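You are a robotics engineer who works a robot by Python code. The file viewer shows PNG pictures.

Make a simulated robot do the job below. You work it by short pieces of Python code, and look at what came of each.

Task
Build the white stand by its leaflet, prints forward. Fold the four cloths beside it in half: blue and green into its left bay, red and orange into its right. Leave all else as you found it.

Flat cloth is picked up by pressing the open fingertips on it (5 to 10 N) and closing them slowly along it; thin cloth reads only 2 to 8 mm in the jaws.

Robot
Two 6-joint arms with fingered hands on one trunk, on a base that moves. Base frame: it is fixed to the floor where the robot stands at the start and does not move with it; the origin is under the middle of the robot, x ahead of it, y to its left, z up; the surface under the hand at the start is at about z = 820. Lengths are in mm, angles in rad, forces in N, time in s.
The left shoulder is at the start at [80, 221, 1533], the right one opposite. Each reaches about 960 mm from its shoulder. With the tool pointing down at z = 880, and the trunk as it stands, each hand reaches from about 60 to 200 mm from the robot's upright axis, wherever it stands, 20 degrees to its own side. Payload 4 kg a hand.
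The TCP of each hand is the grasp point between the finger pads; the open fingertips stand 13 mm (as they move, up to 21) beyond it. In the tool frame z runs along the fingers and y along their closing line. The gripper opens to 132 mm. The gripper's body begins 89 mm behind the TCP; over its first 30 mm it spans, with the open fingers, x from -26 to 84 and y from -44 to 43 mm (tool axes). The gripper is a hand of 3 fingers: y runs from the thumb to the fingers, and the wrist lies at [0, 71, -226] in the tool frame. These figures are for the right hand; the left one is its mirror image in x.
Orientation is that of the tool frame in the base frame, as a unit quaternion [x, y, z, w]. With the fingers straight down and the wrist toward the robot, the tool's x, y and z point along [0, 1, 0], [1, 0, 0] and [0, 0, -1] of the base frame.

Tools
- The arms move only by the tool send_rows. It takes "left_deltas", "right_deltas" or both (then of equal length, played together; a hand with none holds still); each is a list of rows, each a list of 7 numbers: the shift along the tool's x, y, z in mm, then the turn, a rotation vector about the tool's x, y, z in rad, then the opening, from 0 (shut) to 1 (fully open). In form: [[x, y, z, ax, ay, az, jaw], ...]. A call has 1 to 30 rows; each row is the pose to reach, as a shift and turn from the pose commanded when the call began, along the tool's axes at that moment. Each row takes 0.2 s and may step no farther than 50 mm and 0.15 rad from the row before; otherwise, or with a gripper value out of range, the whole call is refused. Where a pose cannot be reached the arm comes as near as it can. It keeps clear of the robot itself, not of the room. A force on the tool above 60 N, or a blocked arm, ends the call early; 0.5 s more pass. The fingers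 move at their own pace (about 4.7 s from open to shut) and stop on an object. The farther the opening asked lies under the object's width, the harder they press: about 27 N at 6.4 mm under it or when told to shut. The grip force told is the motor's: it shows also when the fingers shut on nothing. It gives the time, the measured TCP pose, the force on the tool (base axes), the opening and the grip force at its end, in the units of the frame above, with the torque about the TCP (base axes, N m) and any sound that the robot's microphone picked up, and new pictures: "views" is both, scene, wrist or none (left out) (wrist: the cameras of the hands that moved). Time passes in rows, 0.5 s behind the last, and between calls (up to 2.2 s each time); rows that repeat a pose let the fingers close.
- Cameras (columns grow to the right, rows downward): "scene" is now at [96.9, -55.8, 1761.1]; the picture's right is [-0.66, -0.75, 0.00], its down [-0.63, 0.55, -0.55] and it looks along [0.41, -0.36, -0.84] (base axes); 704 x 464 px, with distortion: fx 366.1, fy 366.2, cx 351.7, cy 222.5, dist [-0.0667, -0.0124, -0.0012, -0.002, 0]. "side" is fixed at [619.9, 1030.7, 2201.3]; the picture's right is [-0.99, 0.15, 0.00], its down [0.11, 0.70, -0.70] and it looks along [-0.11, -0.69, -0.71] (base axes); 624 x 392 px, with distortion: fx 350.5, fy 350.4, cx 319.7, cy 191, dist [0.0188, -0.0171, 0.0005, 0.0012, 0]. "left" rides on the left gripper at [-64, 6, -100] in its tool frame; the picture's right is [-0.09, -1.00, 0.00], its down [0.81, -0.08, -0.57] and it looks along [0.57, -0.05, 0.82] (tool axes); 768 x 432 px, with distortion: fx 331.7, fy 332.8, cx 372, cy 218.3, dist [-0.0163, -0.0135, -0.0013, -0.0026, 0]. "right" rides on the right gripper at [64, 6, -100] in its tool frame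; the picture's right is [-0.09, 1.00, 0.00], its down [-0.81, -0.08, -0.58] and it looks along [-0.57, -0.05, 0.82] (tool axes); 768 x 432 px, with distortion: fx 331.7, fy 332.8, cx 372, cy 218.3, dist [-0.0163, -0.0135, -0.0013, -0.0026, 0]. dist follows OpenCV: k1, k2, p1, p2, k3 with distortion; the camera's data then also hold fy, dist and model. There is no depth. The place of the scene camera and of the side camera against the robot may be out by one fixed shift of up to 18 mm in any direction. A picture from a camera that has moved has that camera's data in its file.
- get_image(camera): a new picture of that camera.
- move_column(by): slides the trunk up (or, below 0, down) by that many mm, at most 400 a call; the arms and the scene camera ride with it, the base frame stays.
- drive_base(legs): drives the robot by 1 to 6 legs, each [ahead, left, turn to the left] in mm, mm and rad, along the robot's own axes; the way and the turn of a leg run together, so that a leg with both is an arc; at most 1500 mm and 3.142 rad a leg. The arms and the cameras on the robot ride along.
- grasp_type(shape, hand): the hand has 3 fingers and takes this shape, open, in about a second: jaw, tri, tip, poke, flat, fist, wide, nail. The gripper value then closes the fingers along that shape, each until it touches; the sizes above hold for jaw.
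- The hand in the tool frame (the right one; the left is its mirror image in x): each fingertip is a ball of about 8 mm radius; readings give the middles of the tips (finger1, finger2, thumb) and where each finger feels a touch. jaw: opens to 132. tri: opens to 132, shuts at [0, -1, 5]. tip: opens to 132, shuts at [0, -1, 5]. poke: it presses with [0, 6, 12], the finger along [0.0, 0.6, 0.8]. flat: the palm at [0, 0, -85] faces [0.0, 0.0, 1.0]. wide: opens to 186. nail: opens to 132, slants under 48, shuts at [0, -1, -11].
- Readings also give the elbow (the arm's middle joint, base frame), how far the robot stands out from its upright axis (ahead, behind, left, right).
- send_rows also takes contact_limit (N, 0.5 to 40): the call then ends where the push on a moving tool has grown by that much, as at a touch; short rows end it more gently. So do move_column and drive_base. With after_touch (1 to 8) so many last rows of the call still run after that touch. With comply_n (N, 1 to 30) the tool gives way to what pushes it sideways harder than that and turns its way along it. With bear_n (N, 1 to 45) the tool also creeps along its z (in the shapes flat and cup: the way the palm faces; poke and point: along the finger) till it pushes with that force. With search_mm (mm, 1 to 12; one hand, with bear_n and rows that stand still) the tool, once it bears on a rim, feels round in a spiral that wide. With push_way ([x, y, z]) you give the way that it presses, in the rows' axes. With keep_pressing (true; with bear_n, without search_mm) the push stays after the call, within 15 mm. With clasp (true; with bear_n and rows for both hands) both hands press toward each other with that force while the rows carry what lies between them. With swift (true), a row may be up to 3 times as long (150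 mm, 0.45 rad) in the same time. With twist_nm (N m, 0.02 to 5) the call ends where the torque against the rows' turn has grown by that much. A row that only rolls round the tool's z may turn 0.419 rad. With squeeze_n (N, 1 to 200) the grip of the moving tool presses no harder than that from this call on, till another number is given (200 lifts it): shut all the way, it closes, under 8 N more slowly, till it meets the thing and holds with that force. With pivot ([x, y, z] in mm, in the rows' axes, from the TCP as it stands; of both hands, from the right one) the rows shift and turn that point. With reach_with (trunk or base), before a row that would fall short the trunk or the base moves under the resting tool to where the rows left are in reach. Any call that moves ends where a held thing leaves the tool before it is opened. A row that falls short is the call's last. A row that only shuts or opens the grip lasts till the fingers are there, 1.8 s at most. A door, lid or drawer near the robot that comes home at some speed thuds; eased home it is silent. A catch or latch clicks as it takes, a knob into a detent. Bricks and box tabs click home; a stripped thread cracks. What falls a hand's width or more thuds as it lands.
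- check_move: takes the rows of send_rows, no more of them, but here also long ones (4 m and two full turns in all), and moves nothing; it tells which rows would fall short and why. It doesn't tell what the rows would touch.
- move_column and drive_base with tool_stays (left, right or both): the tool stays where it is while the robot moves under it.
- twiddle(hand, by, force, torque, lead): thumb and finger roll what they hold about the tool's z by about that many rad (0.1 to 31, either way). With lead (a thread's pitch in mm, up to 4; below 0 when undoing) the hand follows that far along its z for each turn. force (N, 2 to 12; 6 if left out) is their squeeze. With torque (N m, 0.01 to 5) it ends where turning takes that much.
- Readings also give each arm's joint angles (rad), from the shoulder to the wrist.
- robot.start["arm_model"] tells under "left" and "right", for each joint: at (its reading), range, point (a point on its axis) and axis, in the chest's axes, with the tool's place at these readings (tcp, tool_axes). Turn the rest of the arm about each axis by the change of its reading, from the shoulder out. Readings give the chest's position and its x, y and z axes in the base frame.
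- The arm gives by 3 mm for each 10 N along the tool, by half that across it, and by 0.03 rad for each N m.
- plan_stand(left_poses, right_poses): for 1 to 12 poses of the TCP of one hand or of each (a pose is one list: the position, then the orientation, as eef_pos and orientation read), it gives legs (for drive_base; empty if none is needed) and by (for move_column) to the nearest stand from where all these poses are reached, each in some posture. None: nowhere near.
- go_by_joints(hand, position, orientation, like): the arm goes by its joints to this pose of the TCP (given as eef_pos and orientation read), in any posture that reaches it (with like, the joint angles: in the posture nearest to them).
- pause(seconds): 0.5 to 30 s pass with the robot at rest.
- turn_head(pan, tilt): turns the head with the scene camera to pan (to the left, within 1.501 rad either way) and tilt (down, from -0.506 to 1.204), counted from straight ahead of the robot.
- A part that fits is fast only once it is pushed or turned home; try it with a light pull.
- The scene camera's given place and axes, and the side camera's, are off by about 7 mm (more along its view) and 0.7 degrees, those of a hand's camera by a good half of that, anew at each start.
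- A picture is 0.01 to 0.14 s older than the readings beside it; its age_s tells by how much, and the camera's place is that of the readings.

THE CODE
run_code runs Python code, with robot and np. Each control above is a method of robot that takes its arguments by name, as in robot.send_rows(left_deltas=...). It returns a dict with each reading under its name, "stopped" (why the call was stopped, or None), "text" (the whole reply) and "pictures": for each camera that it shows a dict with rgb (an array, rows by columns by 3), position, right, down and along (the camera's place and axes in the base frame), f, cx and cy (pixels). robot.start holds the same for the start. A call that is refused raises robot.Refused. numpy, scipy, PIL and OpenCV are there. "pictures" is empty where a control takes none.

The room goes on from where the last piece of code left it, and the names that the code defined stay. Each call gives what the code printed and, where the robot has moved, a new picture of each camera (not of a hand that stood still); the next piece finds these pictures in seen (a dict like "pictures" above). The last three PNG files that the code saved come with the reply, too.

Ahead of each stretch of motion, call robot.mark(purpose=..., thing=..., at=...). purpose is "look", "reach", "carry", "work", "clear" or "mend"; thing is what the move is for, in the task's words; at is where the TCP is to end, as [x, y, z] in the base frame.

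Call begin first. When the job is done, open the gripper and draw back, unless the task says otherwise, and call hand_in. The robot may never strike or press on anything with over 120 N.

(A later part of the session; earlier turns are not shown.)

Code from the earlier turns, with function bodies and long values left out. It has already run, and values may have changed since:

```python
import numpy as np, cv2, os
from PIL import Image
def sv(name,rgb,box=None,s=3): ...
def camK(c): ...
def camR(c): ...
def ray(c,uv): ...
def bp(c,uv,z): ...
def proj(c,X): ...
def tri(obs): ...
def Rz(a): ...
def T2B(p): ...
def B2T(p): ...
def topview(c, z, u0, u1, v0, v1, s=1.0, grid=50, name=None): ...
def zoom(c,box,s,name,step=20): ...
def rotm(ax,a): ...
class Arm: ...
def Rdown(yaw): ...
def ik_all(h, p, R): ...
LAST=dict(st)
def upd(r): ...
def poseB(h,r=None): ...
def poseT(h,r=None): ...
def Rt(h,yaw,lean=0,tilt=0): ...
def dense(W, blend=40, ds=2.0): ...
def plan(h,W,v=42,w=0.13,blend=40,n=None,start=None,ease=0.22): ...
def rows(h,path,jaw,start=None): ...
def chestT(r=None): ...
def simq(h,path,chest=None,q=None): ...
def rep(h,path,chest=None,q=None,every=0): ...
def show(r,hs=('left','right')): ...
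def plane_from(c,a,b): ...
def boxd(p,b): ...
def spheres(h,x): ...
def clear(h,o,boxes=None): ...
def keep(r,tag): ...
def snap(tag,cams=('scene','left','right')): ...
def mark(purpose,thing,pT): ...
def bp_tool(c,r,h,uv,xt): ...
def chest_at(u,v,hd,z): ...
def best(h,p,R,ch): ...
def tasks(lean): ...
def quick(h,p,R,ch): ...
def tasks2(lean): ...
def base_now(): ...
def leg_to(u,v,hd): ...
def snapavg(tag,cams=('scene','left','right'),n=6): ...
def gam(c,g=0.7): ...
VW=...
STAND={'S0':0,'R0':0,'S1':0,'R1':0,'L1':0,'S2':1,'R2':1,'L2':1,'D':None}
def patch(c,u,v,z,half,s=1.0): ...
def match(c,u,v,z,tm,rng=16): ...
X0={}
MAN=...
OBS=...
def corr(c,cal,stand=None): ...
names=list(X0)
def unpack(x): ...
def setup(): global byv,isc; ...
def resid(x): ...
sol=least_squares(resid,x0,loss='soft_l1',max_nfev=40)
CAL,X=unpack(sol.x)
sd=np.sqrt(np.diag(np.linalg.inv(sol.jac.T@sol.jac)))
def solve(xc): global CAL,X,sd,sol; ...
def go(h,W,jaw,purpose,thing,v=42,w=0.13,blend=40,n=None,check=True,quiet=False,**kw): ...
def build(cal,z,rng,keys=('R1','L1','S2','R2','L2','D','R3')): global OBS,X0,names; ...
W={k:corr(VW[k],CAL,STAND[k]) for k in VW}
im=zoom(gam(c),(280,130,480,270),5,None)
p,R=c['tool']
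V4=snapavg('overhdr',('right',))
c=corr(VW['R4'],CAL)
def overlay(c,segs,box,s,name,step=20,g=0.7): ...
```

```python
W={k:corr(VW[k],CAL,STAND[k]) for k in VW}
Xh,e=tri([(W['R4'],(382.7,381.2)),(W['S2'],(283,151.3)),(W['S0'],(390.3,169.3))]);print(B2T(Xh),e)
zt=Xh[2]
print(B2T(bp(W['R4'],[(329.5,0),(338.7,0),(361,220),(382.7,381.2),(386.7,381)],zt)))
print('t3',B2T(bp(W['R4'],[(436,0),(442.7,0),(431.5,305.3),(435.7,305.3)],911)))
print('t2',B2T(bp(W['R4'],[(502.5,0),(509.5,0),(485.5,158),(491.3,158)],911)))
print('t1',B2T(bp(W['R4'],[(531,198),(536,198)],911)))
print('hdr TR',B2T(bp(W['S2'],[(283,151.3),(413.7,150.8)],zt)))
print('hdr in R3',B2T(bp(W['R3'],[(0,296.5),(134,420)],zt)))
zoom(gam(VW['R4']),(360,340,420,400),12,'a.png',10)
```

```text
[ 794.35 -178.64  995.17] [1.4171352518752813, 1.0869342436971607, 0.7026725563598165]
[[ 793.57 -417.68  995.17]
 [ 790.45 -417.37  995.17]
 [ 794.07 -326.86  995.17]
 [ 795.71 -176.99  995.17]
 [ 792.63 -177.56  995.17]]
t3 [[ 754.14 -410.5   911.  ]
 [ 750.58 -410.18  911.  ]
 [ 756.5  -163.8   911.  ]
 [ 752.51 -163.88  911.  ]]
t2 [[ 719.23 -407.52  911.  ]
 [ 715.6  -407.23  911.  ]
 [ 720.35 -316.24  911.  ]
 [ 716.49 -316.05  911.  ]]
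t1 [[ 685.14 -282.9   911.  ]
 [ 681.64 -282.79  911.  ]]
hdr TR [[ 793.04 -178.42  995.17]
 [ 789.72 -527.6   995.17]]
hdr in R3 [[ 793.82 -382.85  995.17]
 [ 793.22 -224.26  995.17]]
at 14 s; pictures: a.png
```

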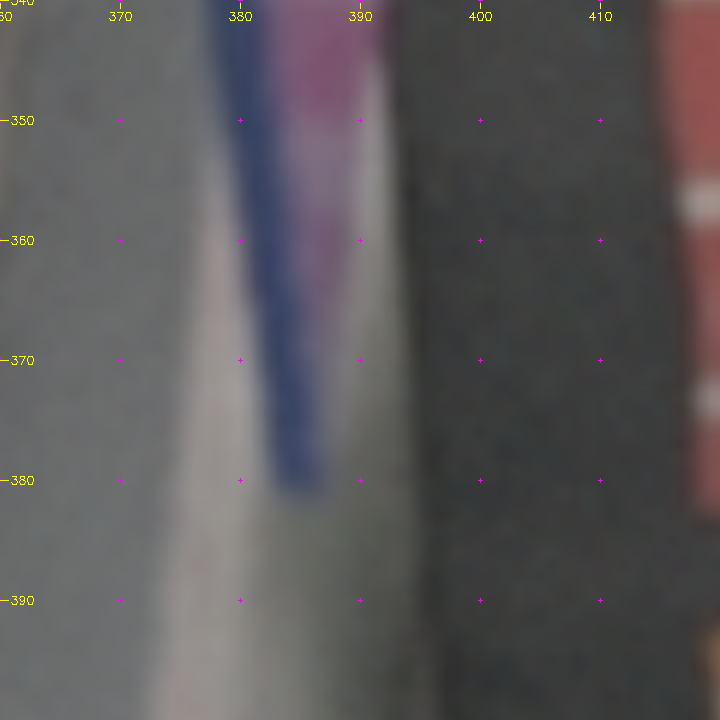

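```python
Rh=Rt('right',179.5,0,6)
r=go('right',[((790.5,-353.2,1013),Rh),((790.5,-353.2,980),Rh)],15/132,'reach','blue header of the stand',v=10,blend=8,contact_limit=6)
if not r['stopped']:
    r=upd(robot.send_rows(right_deltas=[[0,0,0,0,0,0,0]]));show(r,('right',));print(r['right_fingertips'])
    V5=snapavg('hdrgrip',('right',),n=4)
```

```text
right 6 rows; err 0.0000 min margins [1.49 1.55 0.89 2.48 1.07 0.34] max dq 0.04817608656389405 end q [-0.38  0.61  0.92 -0.38 -0.81 -2.6 ]
right clearance {'wall': (10, 2, 18)}
t 16.7 stopped: stopped in row 5 (right hand): the force on the tool changed by as much as was asked; the commanded pose now lies on the row's line, as far along as the tool got
right T [ 789.63 -353.64  993.9 ] yaw 179.43 z [ 0.11 -0.   -0.99] F [-3.1  -0.15 -1.4 ] M [ 0.03 -0.14  0.  ] w 14.0 g 0.1
  | right joints allow a turn about the tool's z of: [1.047, -0.175]
  | robot x, y, heading: [-146.1, -323.4, -0.629]
  | chest position: [-142.8, -322.3, 1532.6]
  | stopped in row 5 (right hand): the force on the tool changed by as much as was asked; the commanded pose now lies on the row's line, as far along as the tool got
at 17 s; pictures: scene, right, side
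```

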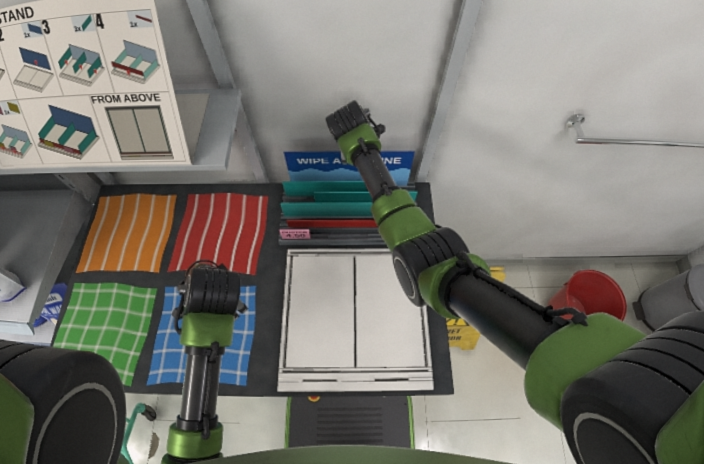

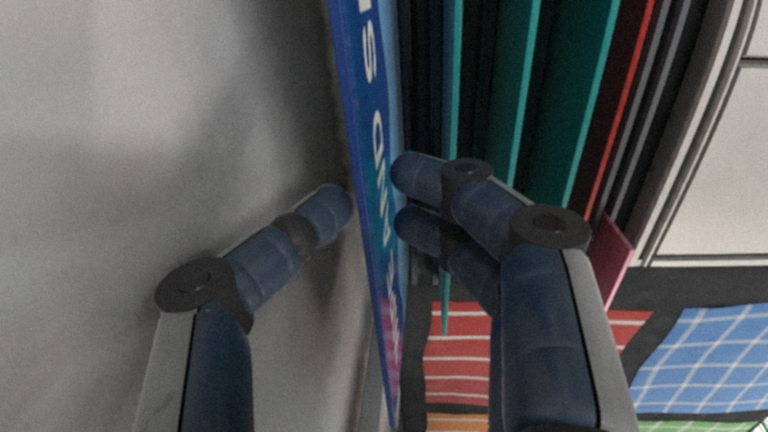

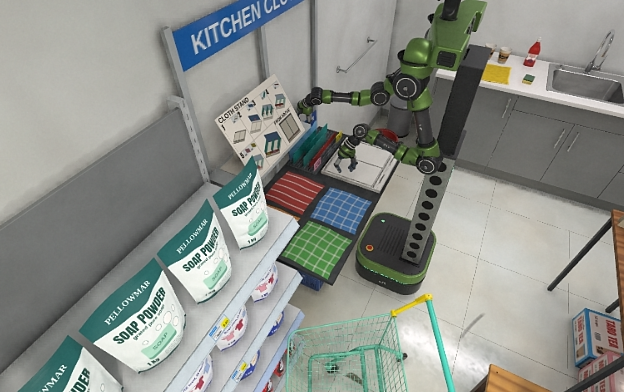

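```python
print([l for l in LAST['text'].split('\n') if 'touch' in l or 'fingertips' in l])
Rh=Rt('right',179.5,0,8)
r=go('right',[((788.5,-353.2,992),Rh),((788.5,-353.2,980),Rh)],15/132,'reach','blue header of the stand',v=8,blend=4,contact_limit=6)
if not r['stopped']:
    r=upd(robot.send_rows(right_deltas=[[0,0,0,0,0,0,0]]));show(r,('right',));print(r['right_fingertips'])
    V5=snapavg('hdrgrip',('right',),n=4)
```

```text
['left_fingertips: [[-11.6, 28.4, 5.5], [12.7, 28.3, 5.5], [0.6, -28.3, 4.1]]', 'right_fingertips: [[12.0, 15.9, 4.9], [-12.3, 15.8, 4.8], [0.1, -16.9, 5.2]]', 'right_touch: [-, -, [-0.6, -57.2, -41.1]]']
right 3 rows; err 0.0000 min margins [1.49 1.59 0.94 2.46 1.19 0.4 ] max dq 0.021797596887790704 end q [-0.38  0.58  0.97 -0.41 -0.79 -2.58]
right clearance {'wall': (14, 0, 18)}
t 17.8 stopped: None
right T [ 789.66 -353.    981.6 ] yaw 179.36 z [ 0.13  0.   -0.99] F [ 0.04 -0.22 -0.5 ] M [ 0.04 -0.02  0.02] w 15.1 g 0.1
  | right joints allow a turn about the tool's z of: [1.047, -0.175]
  | robot x, y, heading: [-146.1, -323.4, -0.629]
  | chest position: [-142.7, -322.3, 1532.6]
t 19.8 stopped: None
right T [ 789.4  -353.32  981.8 ] yaw 179.31 z [ 0.13  0.   -0.99] F [-0.66 -0.11 -0.1 ] M [-0.    0.12  0.  ] w 0.0 g 26.6
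  | right joints allow a turn about the tool's z of: [1.047, -0.175]
  | robot x, y, heading: [-146.1, -323.4, -0.629]
  | chest position: [-142.4, -322.6, 1532.6]
[[12.1, 7.7, 5.0], [-11.7, 6.9, 4.8], [0.0, -8.3, 3.7]]
at 20 s; pictures: scene, right, side
```

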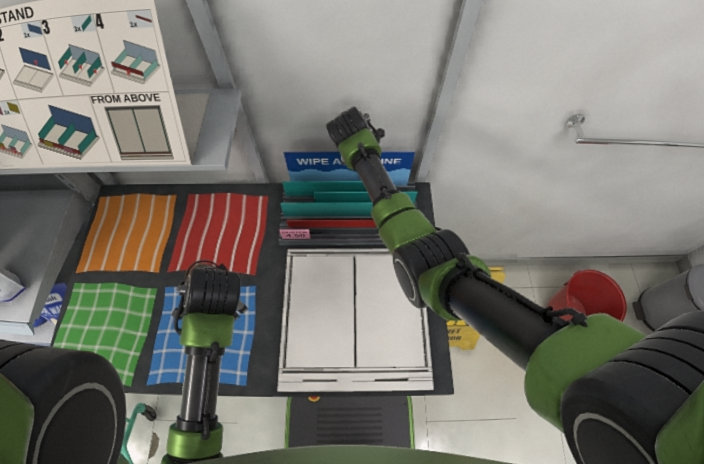

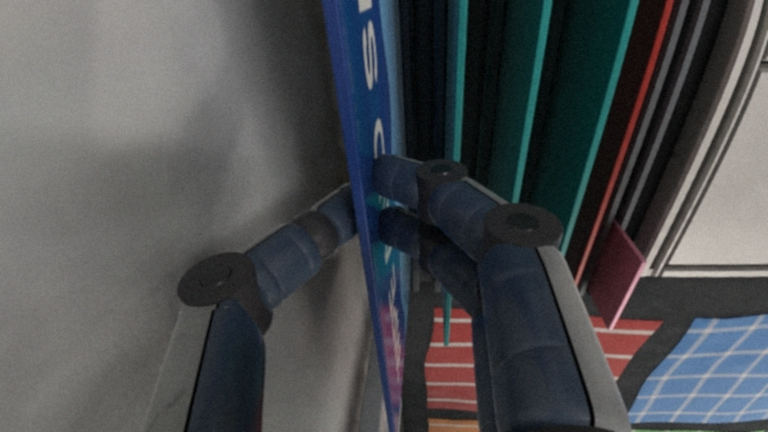

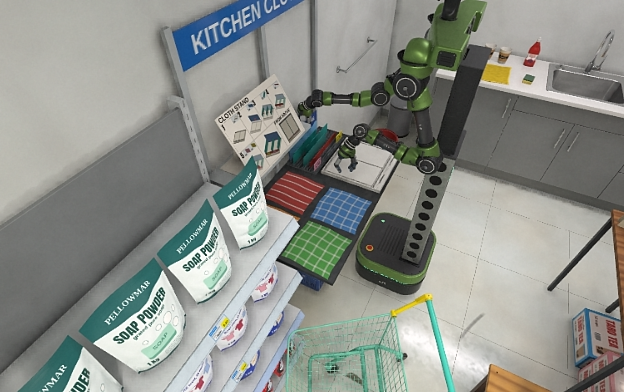

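```python
print([l for l in LAST['text'].split('\n') if 'touch' in l])
R0_=Rt('right',179.53,0,0)
r=go('right',[((787.5,-353.3,1008),Rt('right',179.5,0,3.5)),((785,-353.3,1098),Rt('right',179.5,0,2)),((575,-364,1098),R0_),((566.1,-364.1,1060),R0_),((566.1,-364.1,1010),R0_)],0,'carry','blue header of the stand',v=30,blend=30)
print([l for l in LAST['text'].split('\n') if 'touch' in l],r['right_fingertips'])
V6=snapavg('hdr hover',('right','left','scene'))
```

```text
['right_touch: [[12.4, 2.2, 6.5], [-12.9, 1.4, 5.1], [0.1, -1.8, 2.6]]']
right 18 rows; err 0.0001 min margins [1.33 1.22 0.6  2.48 0.5  0.25] max dq 0.13427099949478905 end q [-0.53  0.07  1.83 -0.35 -1.29 -2.61]
right clearance {'wall': (10, 2, 18)}
t 24.3 stopped: None
right T [ 566.78 -364.31 1009.4 ] yaw 179.73 z [ 0.  0. -1.] F [-0.14  0.02 -1.8 ] M [-0.01  0.02  0.  ] w 0.0 g 27.3
  | right joints allow a turn about the tool's z of: [1.222, -0.349]
  | robot x, y, heading: [-146.1, -323.4, -0.629]
  | chest position: [-143.6, -322.1, 1532.6]
['right_touch: [[11.3, 2.6, 4.8], [-12.3, 1.8, 5.1], [0.0, -1.6, 2.9]]'] [[12.1, 7.7, 5.0], [-11.7, 6.9, 4.8], [-0.7, -6.6, 3.5]]
at 24 s; pictures: scene, right, side
```

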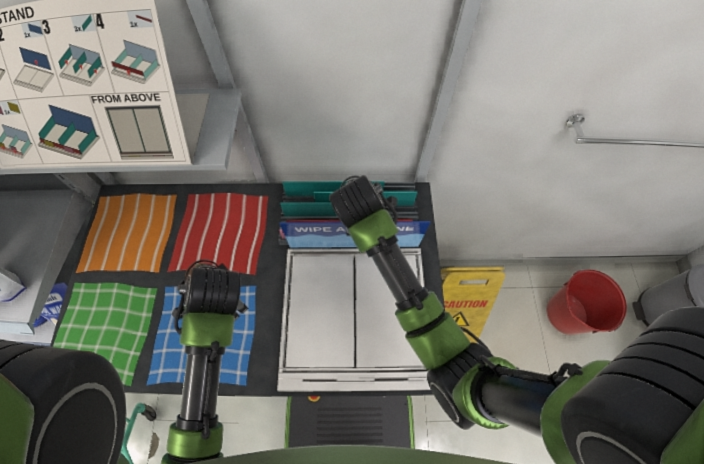

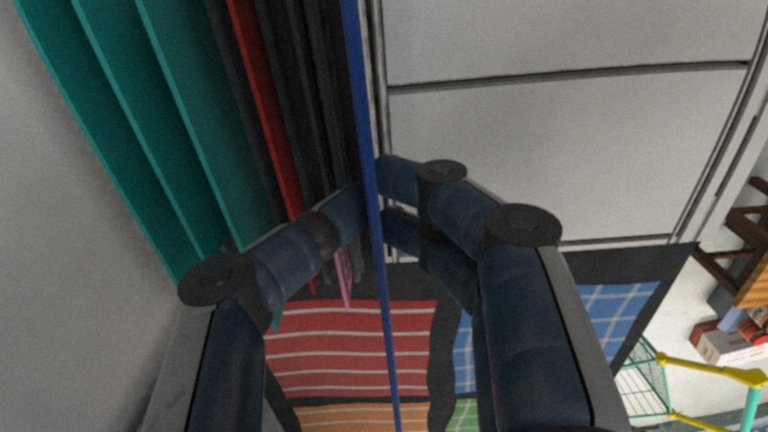

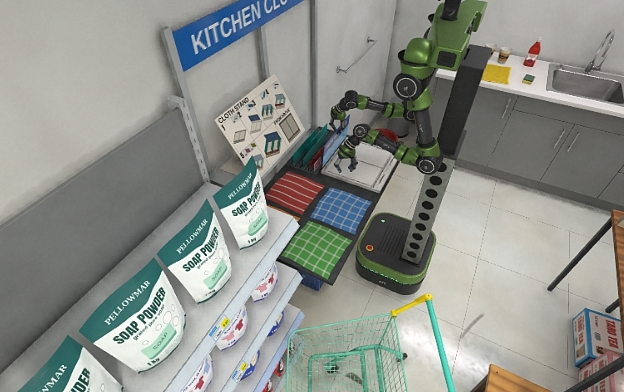

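```python
zoom(gam(V6['left']),(200,240,560,432),4,'a.png',20)
zoom(gam(V6['scene']),(265,205,445,275),8,'b.png',10)
zoom(gam(V6['right']),(300,0,460,432),3,'c.png',20)
```

```text
at 24 s; pictures: a.png, b.png, c.png
```

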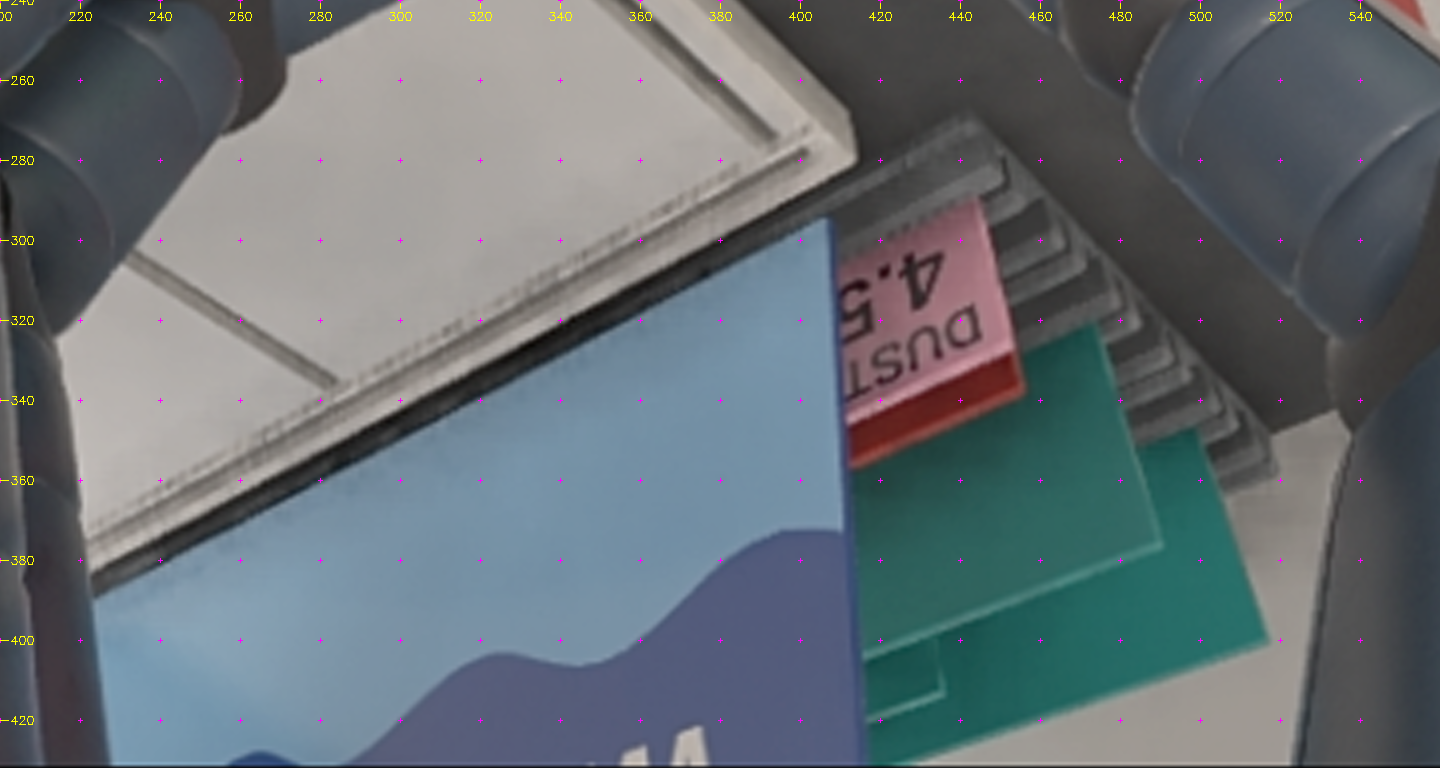

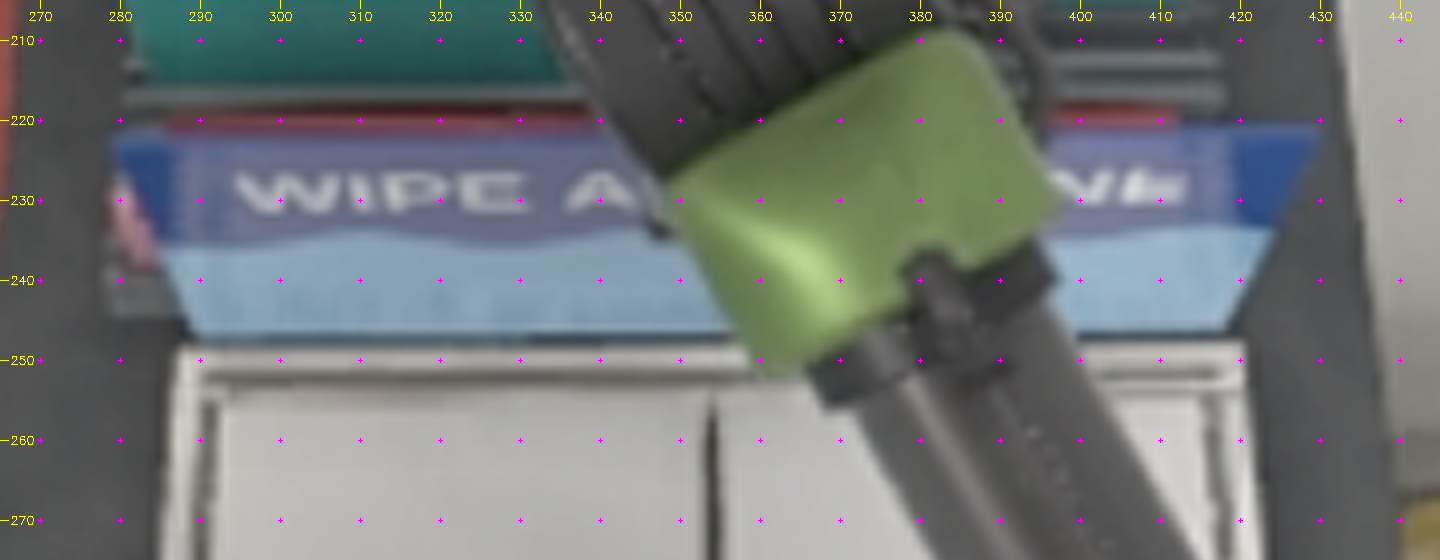

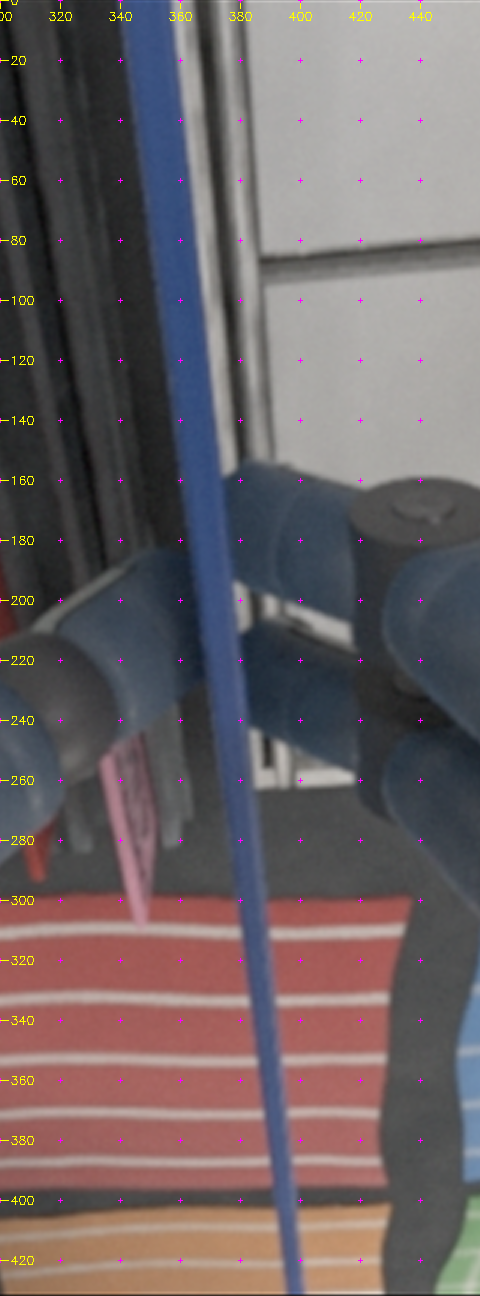

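```python
C6={k:corr(V6[k],CAL) for k in V6}
Xb,e=tri([(C6['left'],(407,294.3)),(C6['scene'],(289.7,247.4))]);print('BL front',B2T(Xb),e)
for z in (848,852,856):
    print(z,'R',B2T(bp(C6['right'],[(358.3,0),(367.7,100),(389.5,300)],z))[:,:2].ravel(),'L',B2T(bp(C6['left'],[(407,294.3),(223,390)],z))[:,:2].ravel(),'S',B2T(bp(C6['scene'],[(289.7,247.4),(418.2,246.2)],z))[:,:2].ravel())
print('top back',B2T(bp(C6['right'],[(341.3,0),(395.3,431)],1023)))
print('slot in right',B2T(bp(C6['right'],[(367.5,0),(378.5,130),(388,257)],838.5)))
print('slot in left',B2T(bp(C6['left'],[(402,277.3)],838.5)),'scene',B2T(bp(C6['scene'],[(289.8,252.3),(417.3,251.2)],838.5)))
```

```text
BL front [ 575.4  -188.52  856.53] [0.724764876572703, 0.7247648765726684]
848 R [ 570.37 -424.96  571.54 -358.94  571.5  -126.94] L [ 584.52 -193.35  581.96 -524.27] S [ 578.43 -187.46  576.6  -541.6 ]
852 R [ 570.18 -425.07  571.34 -360.05  571.29 -131.57] L [ 580.63 -190.99  578.11 -516.58] S [ 576.69 -188.16  574.87 -540.77]
856 R [ 569.99 -425.18  571.13 -361.16  571.09 -136.19] L [ 576.74 -188.63  574.26 -508.9 ] S [ 574.96 -188.86  573.15 -539.95]
top back [[ 565.92 -430.27 1023.  ]
 [ 567.39 -209.38 1023.  ]]
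slot in right [[ 564.46 -424.05  838.5 ]
 [ 565.69 -330.56  838.5 ]
 [ 568.57 -186.25  838.5 ]]
slot in left [[ 568.   -187.22  838.5 ]] scene [[ 567.82 -186.95  838.5 ]
 [ 565.68 -539.6   838.5 ]]
at 24 s; pictures: none, as the robot has not moved
```

```python
Rp=Rt('right',179.6,0,-3.6)
r=go('right',[((567.4,-363.7,997),Rp)],0,'carry','blue header of the stand',v=6,w=0.03,blend=0,n=4)
V7=snapavg('hdr hover2',('right','left','scene'))
C7={k:corr(V7[k],CAL) for k in V7}
zoom(gam(V7['left']),(215,255,425,400),6.5,'a.png',10)
zoom(gam(V7['scene']),(265,205,445,275),8,'b.png',10)
zoom(gam(V7['right']),(300,0,460,432),3,'c.png',20)
```

```text
right 4 rows; err 0.0001 min margins [1.34 1.23 0.75 2.52 0.7  0.37] max dq 0.020740890046070604 end q [-0.51  0.1   1.76 -0.31 -1.31 -2.63]
right clearance {}
t 25.5 stopped: None
right T [ 567.05 -363.49  996.6 ] yaw 179.62 z [-0.06 -0.   -1.  ] F [-0.22 -0.04 -1.9 ] M [-0.03 -0.02  0.02] w 0.0 g 27.0
  | right joints allow a turn about the tool's z of: [1.222, -0.349]
  | robot x, y, heading: [-146.1, -323.4, -0.629]
  | chest position: [-143.5, -322.1, 1532.6]
at 26 s; pictures: scene, right, side, a.png, b.png, c.png
```

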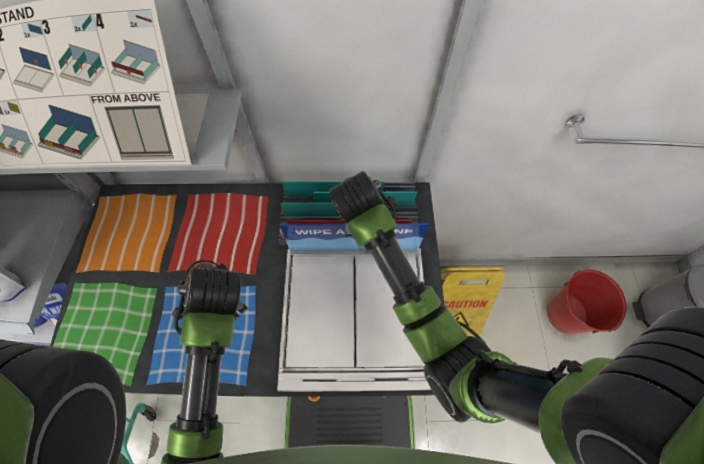

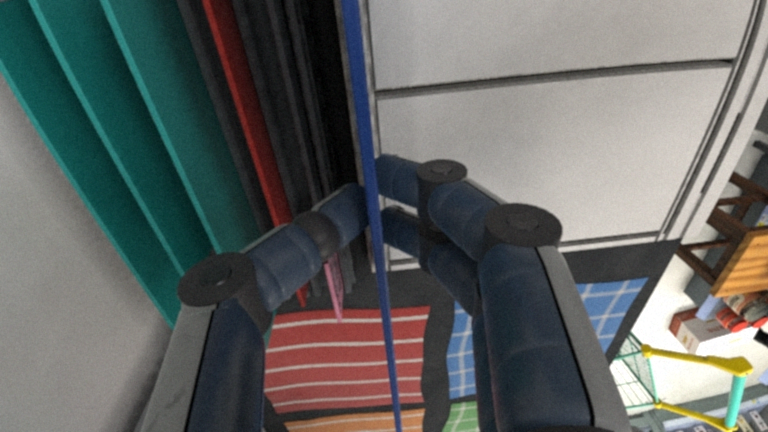

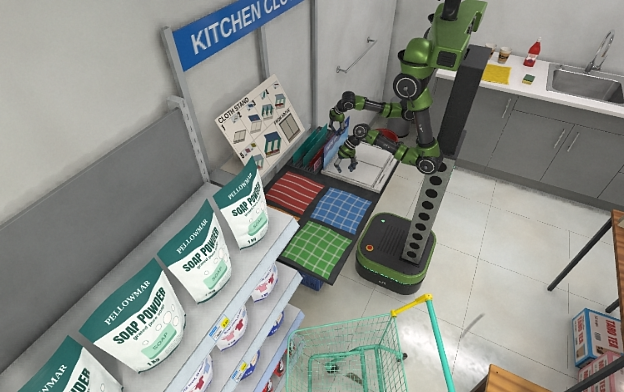

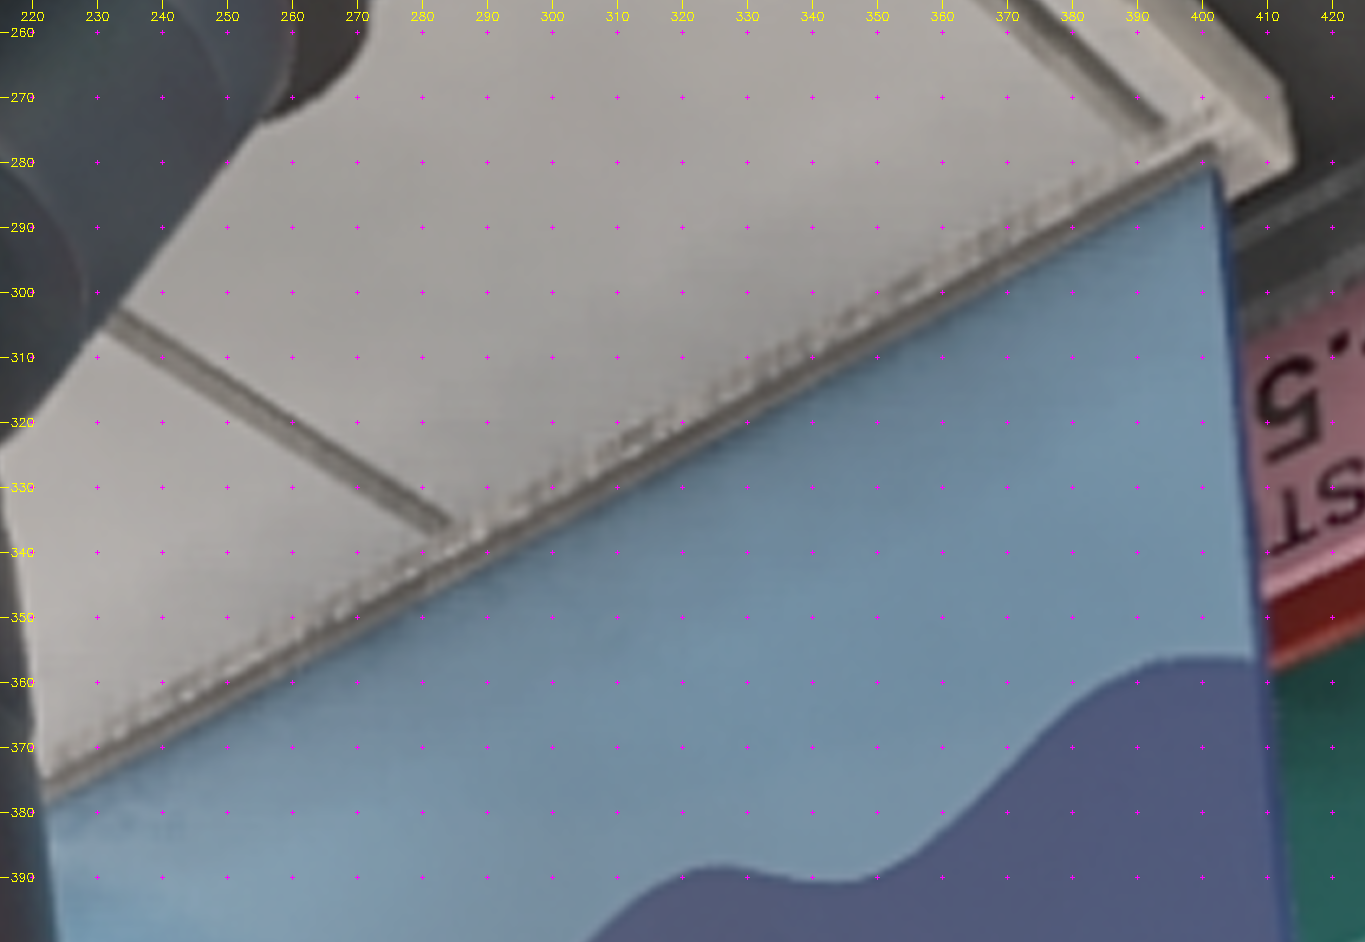

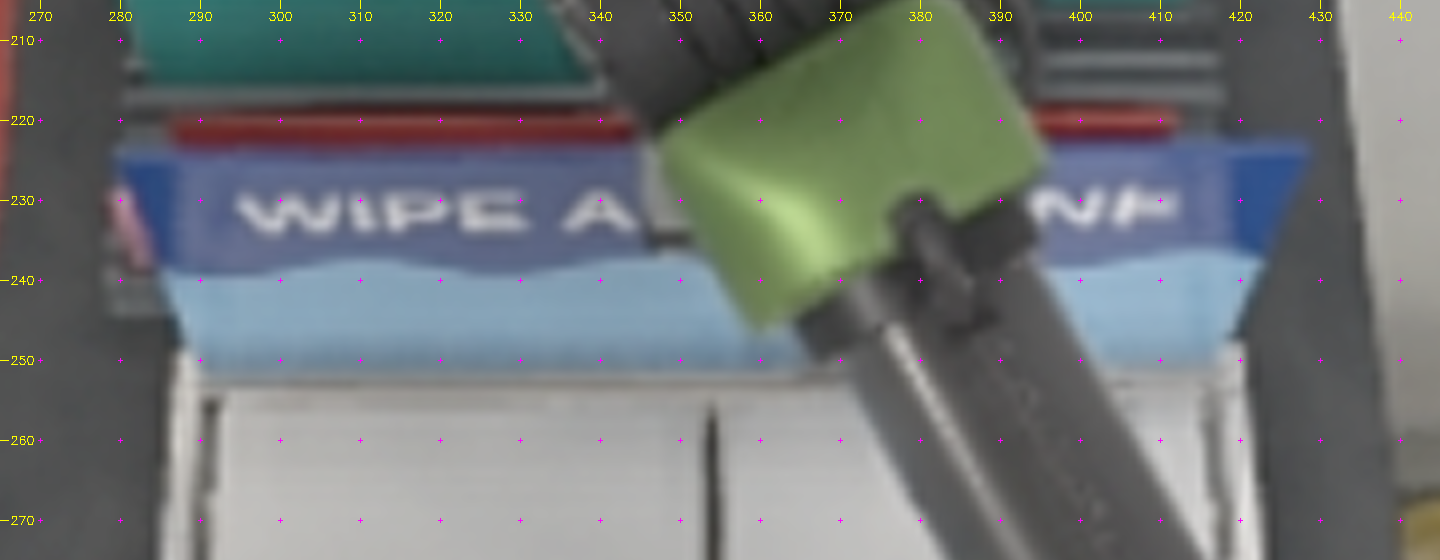

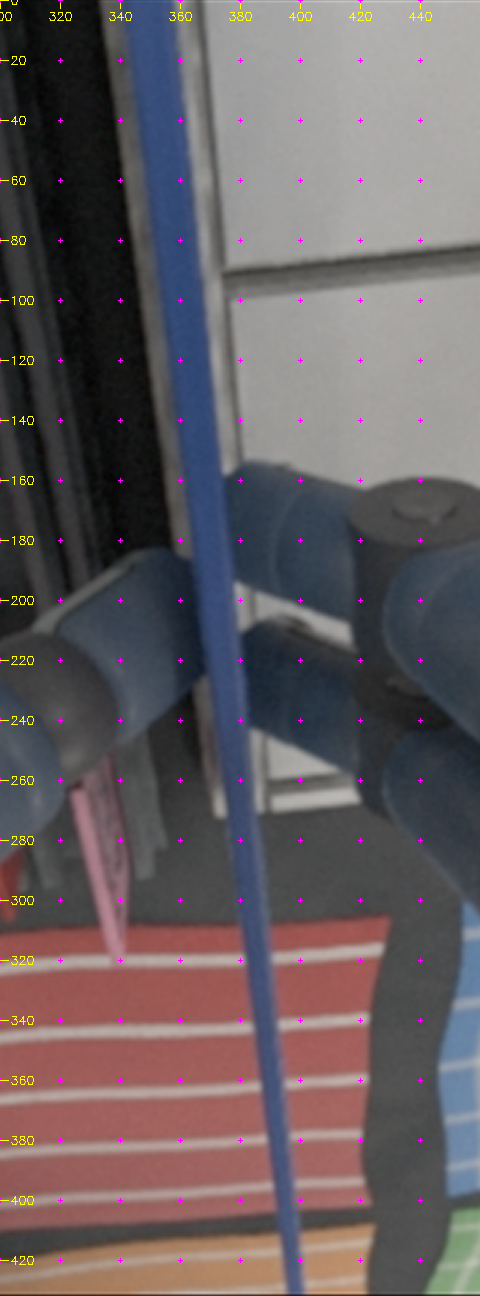

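```python
def vmove(h,dz,n,jaw=0,du=0,dv=0,**kw):
    p,R=poseT(h)
    rw=[[*map(float,R.T@(np.array([du,dv,dz])*(i+1)/n)),0,0,0,jaw] for i in range(n)]
    r=upd(robot.send_rows(**{h+'_deltas':rw},**kw));show(r,(h,));return r
mark('work','blue header into the back slot',(567,-363.5,978))
r=vmove('right',-24,10,contact_limit=8)
print([l for l in LAST['text'].split('\n') if 'touch' in l])
V8=snapavg('hdr in',('left',),n=3)
zoom(gam(V8['left']),(215,255,425,400),6.5,'a.png',10)
```

```text
t 26.8 stopped: stopped in row 4 (right hand): the force on the tool changed by as much as was asked; the commanded pose now lies on the row's line, as far along as the tool got
right T [ 567.71 -363.88  996.3 ] yaw 179.62 z [-0.06 -0.   -1.  ] F [-0.24  0.32  0.4 ] M [ 0.01 -0.01 -0.01] w 0.0 g 27.2
  | right joints allow a turn about the tool's z of: [1.222, -0.349]
  | robot x, y, heading: [-146.1, -323.4, -0.629]
  | chest position: [-143.1, -322.0, 1532.5]
  | stopped in row 4 (right hand): the force on the tool changed by as much as was asked; the commanded pose now lies on the row's line, as far along as the tool got
['right_touch: [[11.2, 1.7, 4.8], [-11.8, 2.0, 5.2], [-0.5, -2.2, 2.6]]']
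at 27 s; pictures: scene, side, a.png
```

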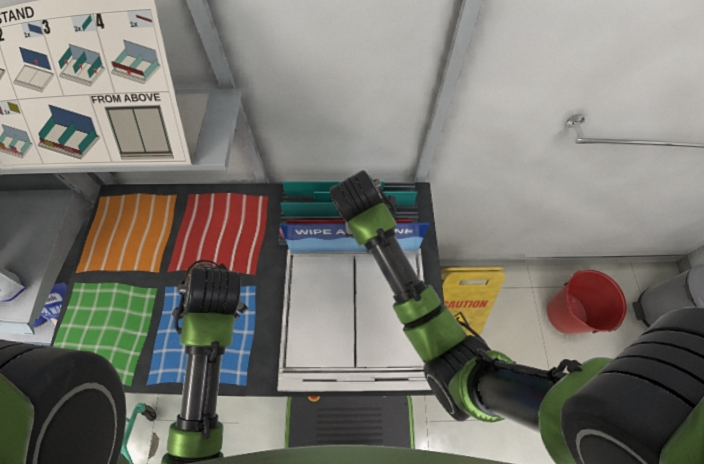

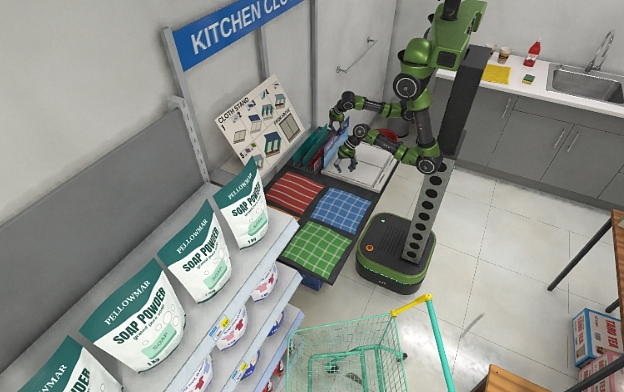

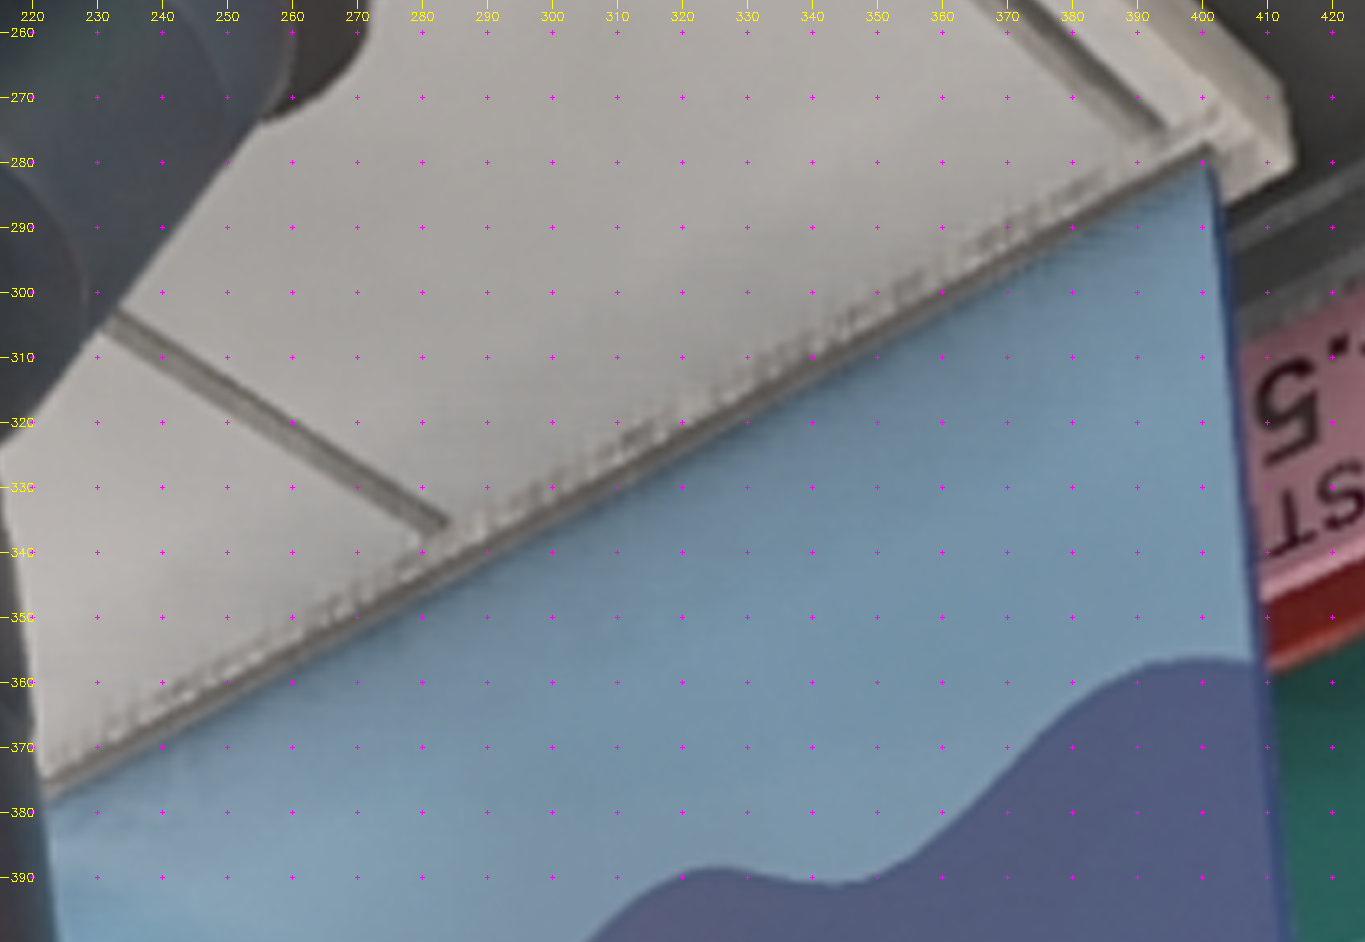

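```python
V8=snapavg('hdr in',('left','scene','right'),n=6);C8={k:corr(V8[k],CAL) for k in V8}
for z in (838,840,842,844):
    print(z,'L',B2T(bp(C8['left'],[(401,280.3),(222,378.3)],z))[:,:2].ravel())
print('slot near edge L',B2T(bp(C8['left'],[(401.5,276.3),(222,375)],839.5))[:,:2].ravel())
print('right: top edge',B2T(bp(C8['right'],[(341.5,0),(358.5,0),(395.3,431),(401.5,431)],1010)))
print('right: ridge edges',B2T(bp(C8['right'],[(333.5,0),(366,0),(368.5,0),(371,272),(389,270)],839.5)))
def prof(c,z,u0,u1,v0,v1,axis):
    us=np.arange(u0,u1,0.25);vs=np.arange(v0,v1,0.25 if axis=='v' else 1.0)
    if axis=='v': us=np.arange(u0,u1,1.0)
    U,V=np.meshgrid(us,vs,indexing='ij')
    U2=U+0.0085*(V+364);V2_=V-0.0085*(U-400)
    m=proj(c,T2B(np.c_[U2.ravel(),V2_.ravel(),np.full(U.size,z)])).reshape(*U.shape,2).astype(np.float32)
    im=cv2.remap(c['rgb'].astype(np.float32),m[...,0],m[...,1],cv2.INTER_CUBIC)
    return (us,im.mean(1)) if axis=='u' else (vs,im.mean(0))
def plot(curves,name,Wd=1400,H=600):
    im=np.full((H,Wd,3),255,np.uint8);x0=min(c[0][0] for c in curves);x1=max(c[0][-1] for c in curves)
    for x in np.arange(np.ceil(x0),x1):
        X_=int((x-x0)/(x1-x0)*Wd);cv2.line(im,(X_,0),(X_,H),(225,225,225) if x%5 else (170,170,170),1)
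        if x%5==0:cv2.putText(im,str(int(x)),(X_+2,14),0,0.45,(0,0,0),1)
    cols=[(255,0,0),(0,150,0),(0,0,255),(200,120,0),(160,0,160),(0,160,160),(0,0,0)]
    for i,(x,y,l) in enumerate(curves):
        cv2.polylines(im,[np.c_[(x-x0)/(x1-x0)*Wd,H-y/255*H].astype(np.int32)],False,cols[i],2);cv2.putText(im,l,(10,40+20*i),0,0.6,cols[i],2)
    Image.fromarray(im).save(name)
cv=[]
for k,v0,v1 in (('R3',-480,-420),('R0',-350,-300),('R0',-520,-450),('R2',-500,-420),('L2',-330,-220),('S2',-340,-200)):
    x,y=prof(W[k],839.5,545,590,v0,v1,'u');cv.append((x,y.mean(1),k+str(v0)))
x,y=prof(C8['left'],839.5,545,590,-330,-220,'u');cv.append((x,y[:,0],'L now red ch'))
plot(cv,'a.png')
```

```text
838 L [ 571.67 -190.77  570.27 -515.49]
840 L [ 569.9  -189.65  568.51 -511.86]
842 L [ 568.13 -188.53  566.75 -508.23]
844 L [ 566.36 -187.42  564.99 -504.6 ]
slot near edge L [ 565.72 -185.86  563.47 -505.13]
right: top edge [[ 567.78 -429.58 1010.  ]
 [ 563.96 -429.18 1010.  ]
 [ 569.13 -210.32 1010.  ]
 [ 565.37 -209.34 1010.  ]]
right: ridge edges [[ 576.61 -426.39  839.5 ]
 [ 555.38 -424.19  839.5 ]
 [ 553.74 -424.02  839.5 ]
 [ 577.99 -180.25  839.5 ]
 [ 558.49 -180.08  839.5 ]]
at 27 s; pictures: a.png
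```

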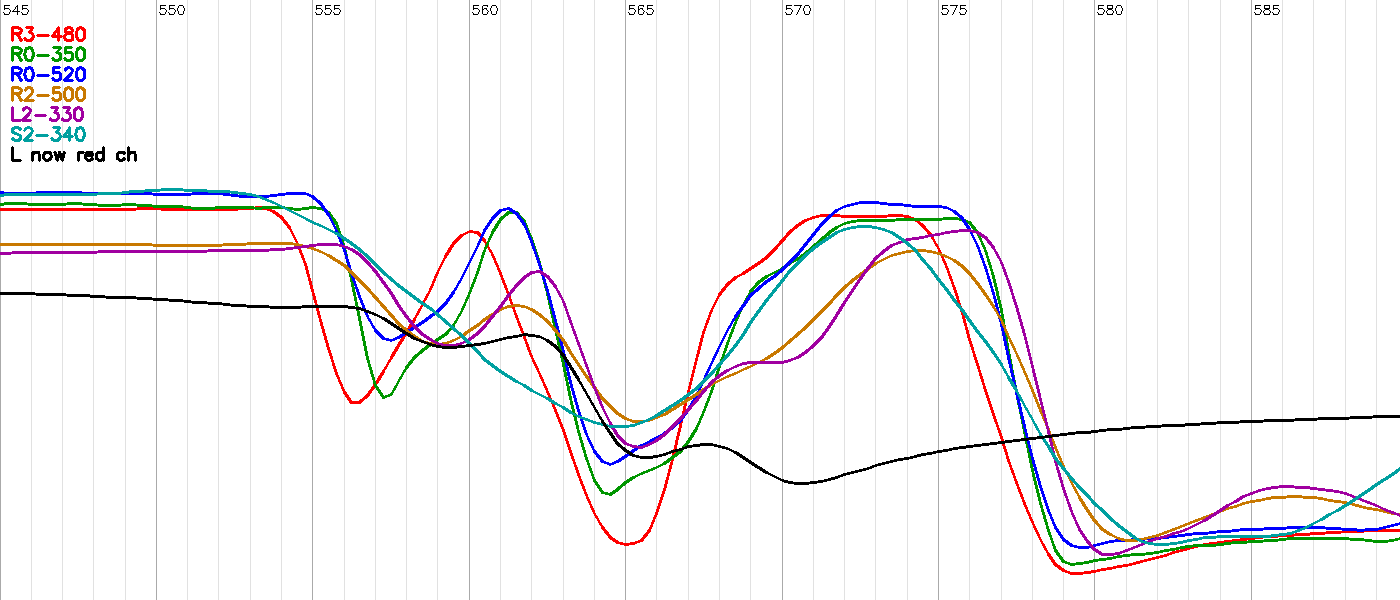

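```python
Rp=Rt('right',179.6,0,-4.6)
r=go('right',[((567.3,-363.7,998),Rt('right',179.6,0,-3.9)),((566.5,-363.6,997.5),Rp)],0,'work','blue header into the back slot',v=3,w=0.01,blend=0,n=3)
r=vmove('right',-24,10,contact_limit=8)
V8=snapavg('hdr in',('left',),n=3)
zoom(gam(V8['left']),(215,255,425,400),6.5,'a.png',10)
```

```text
right 3 rows; err 0.0000 min margins [1.35 1.26 0.8  2.56 0.68 0.37] max dq 0.006419929997170781 end q [-0.51  0.11  1.76 -0.3  -1.33 -2.63]
right clearance {}
t 27.5 stopped: None
right T [ 565.27 -363.43  996.9 ] yaw 179.62 z [-0.07 -0.   -1.  ] F [ 0.32  0.24 -2.3 ] M [-0.04  0.07 -0.01] w 0.0 g 26.9
  | right joints allow a turn about the tool's z of: [1.222, -0.349]
  | robot x, y, heading: [-146.1, -323.4, -0.629]
  | chest position: [-143.3, -322.2, 1532.6]
t 30.1 stopped: stopped in row 10 (right hand): the force on the tool changed by as much as was asked; the commanded pose now lies on the row's line, as far along as the tool got
right T [ 566.3 -363.3  980.4] yaw 179.62 z [-0.07 -0.   -1.  ] F [-0.31  0.76  0.5 ] M [ 0.01 -0.02 -0.01] w 0.0 g 27.2
  | right joints allow a turn about the tool's z of: [1.396, -0.349]
  | robot x, y, heading: [-146.1, -323.4, -0.629]
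  | chest position: [-143.2, -322.0, 1532.5]
  | stopped in row 10 (right hand): the force on the tool changed by as much as was asked; the commanded pose now lies on the row's line, as far along as the tool got
at 30 s; pictures: scene, right, side, a.png
```

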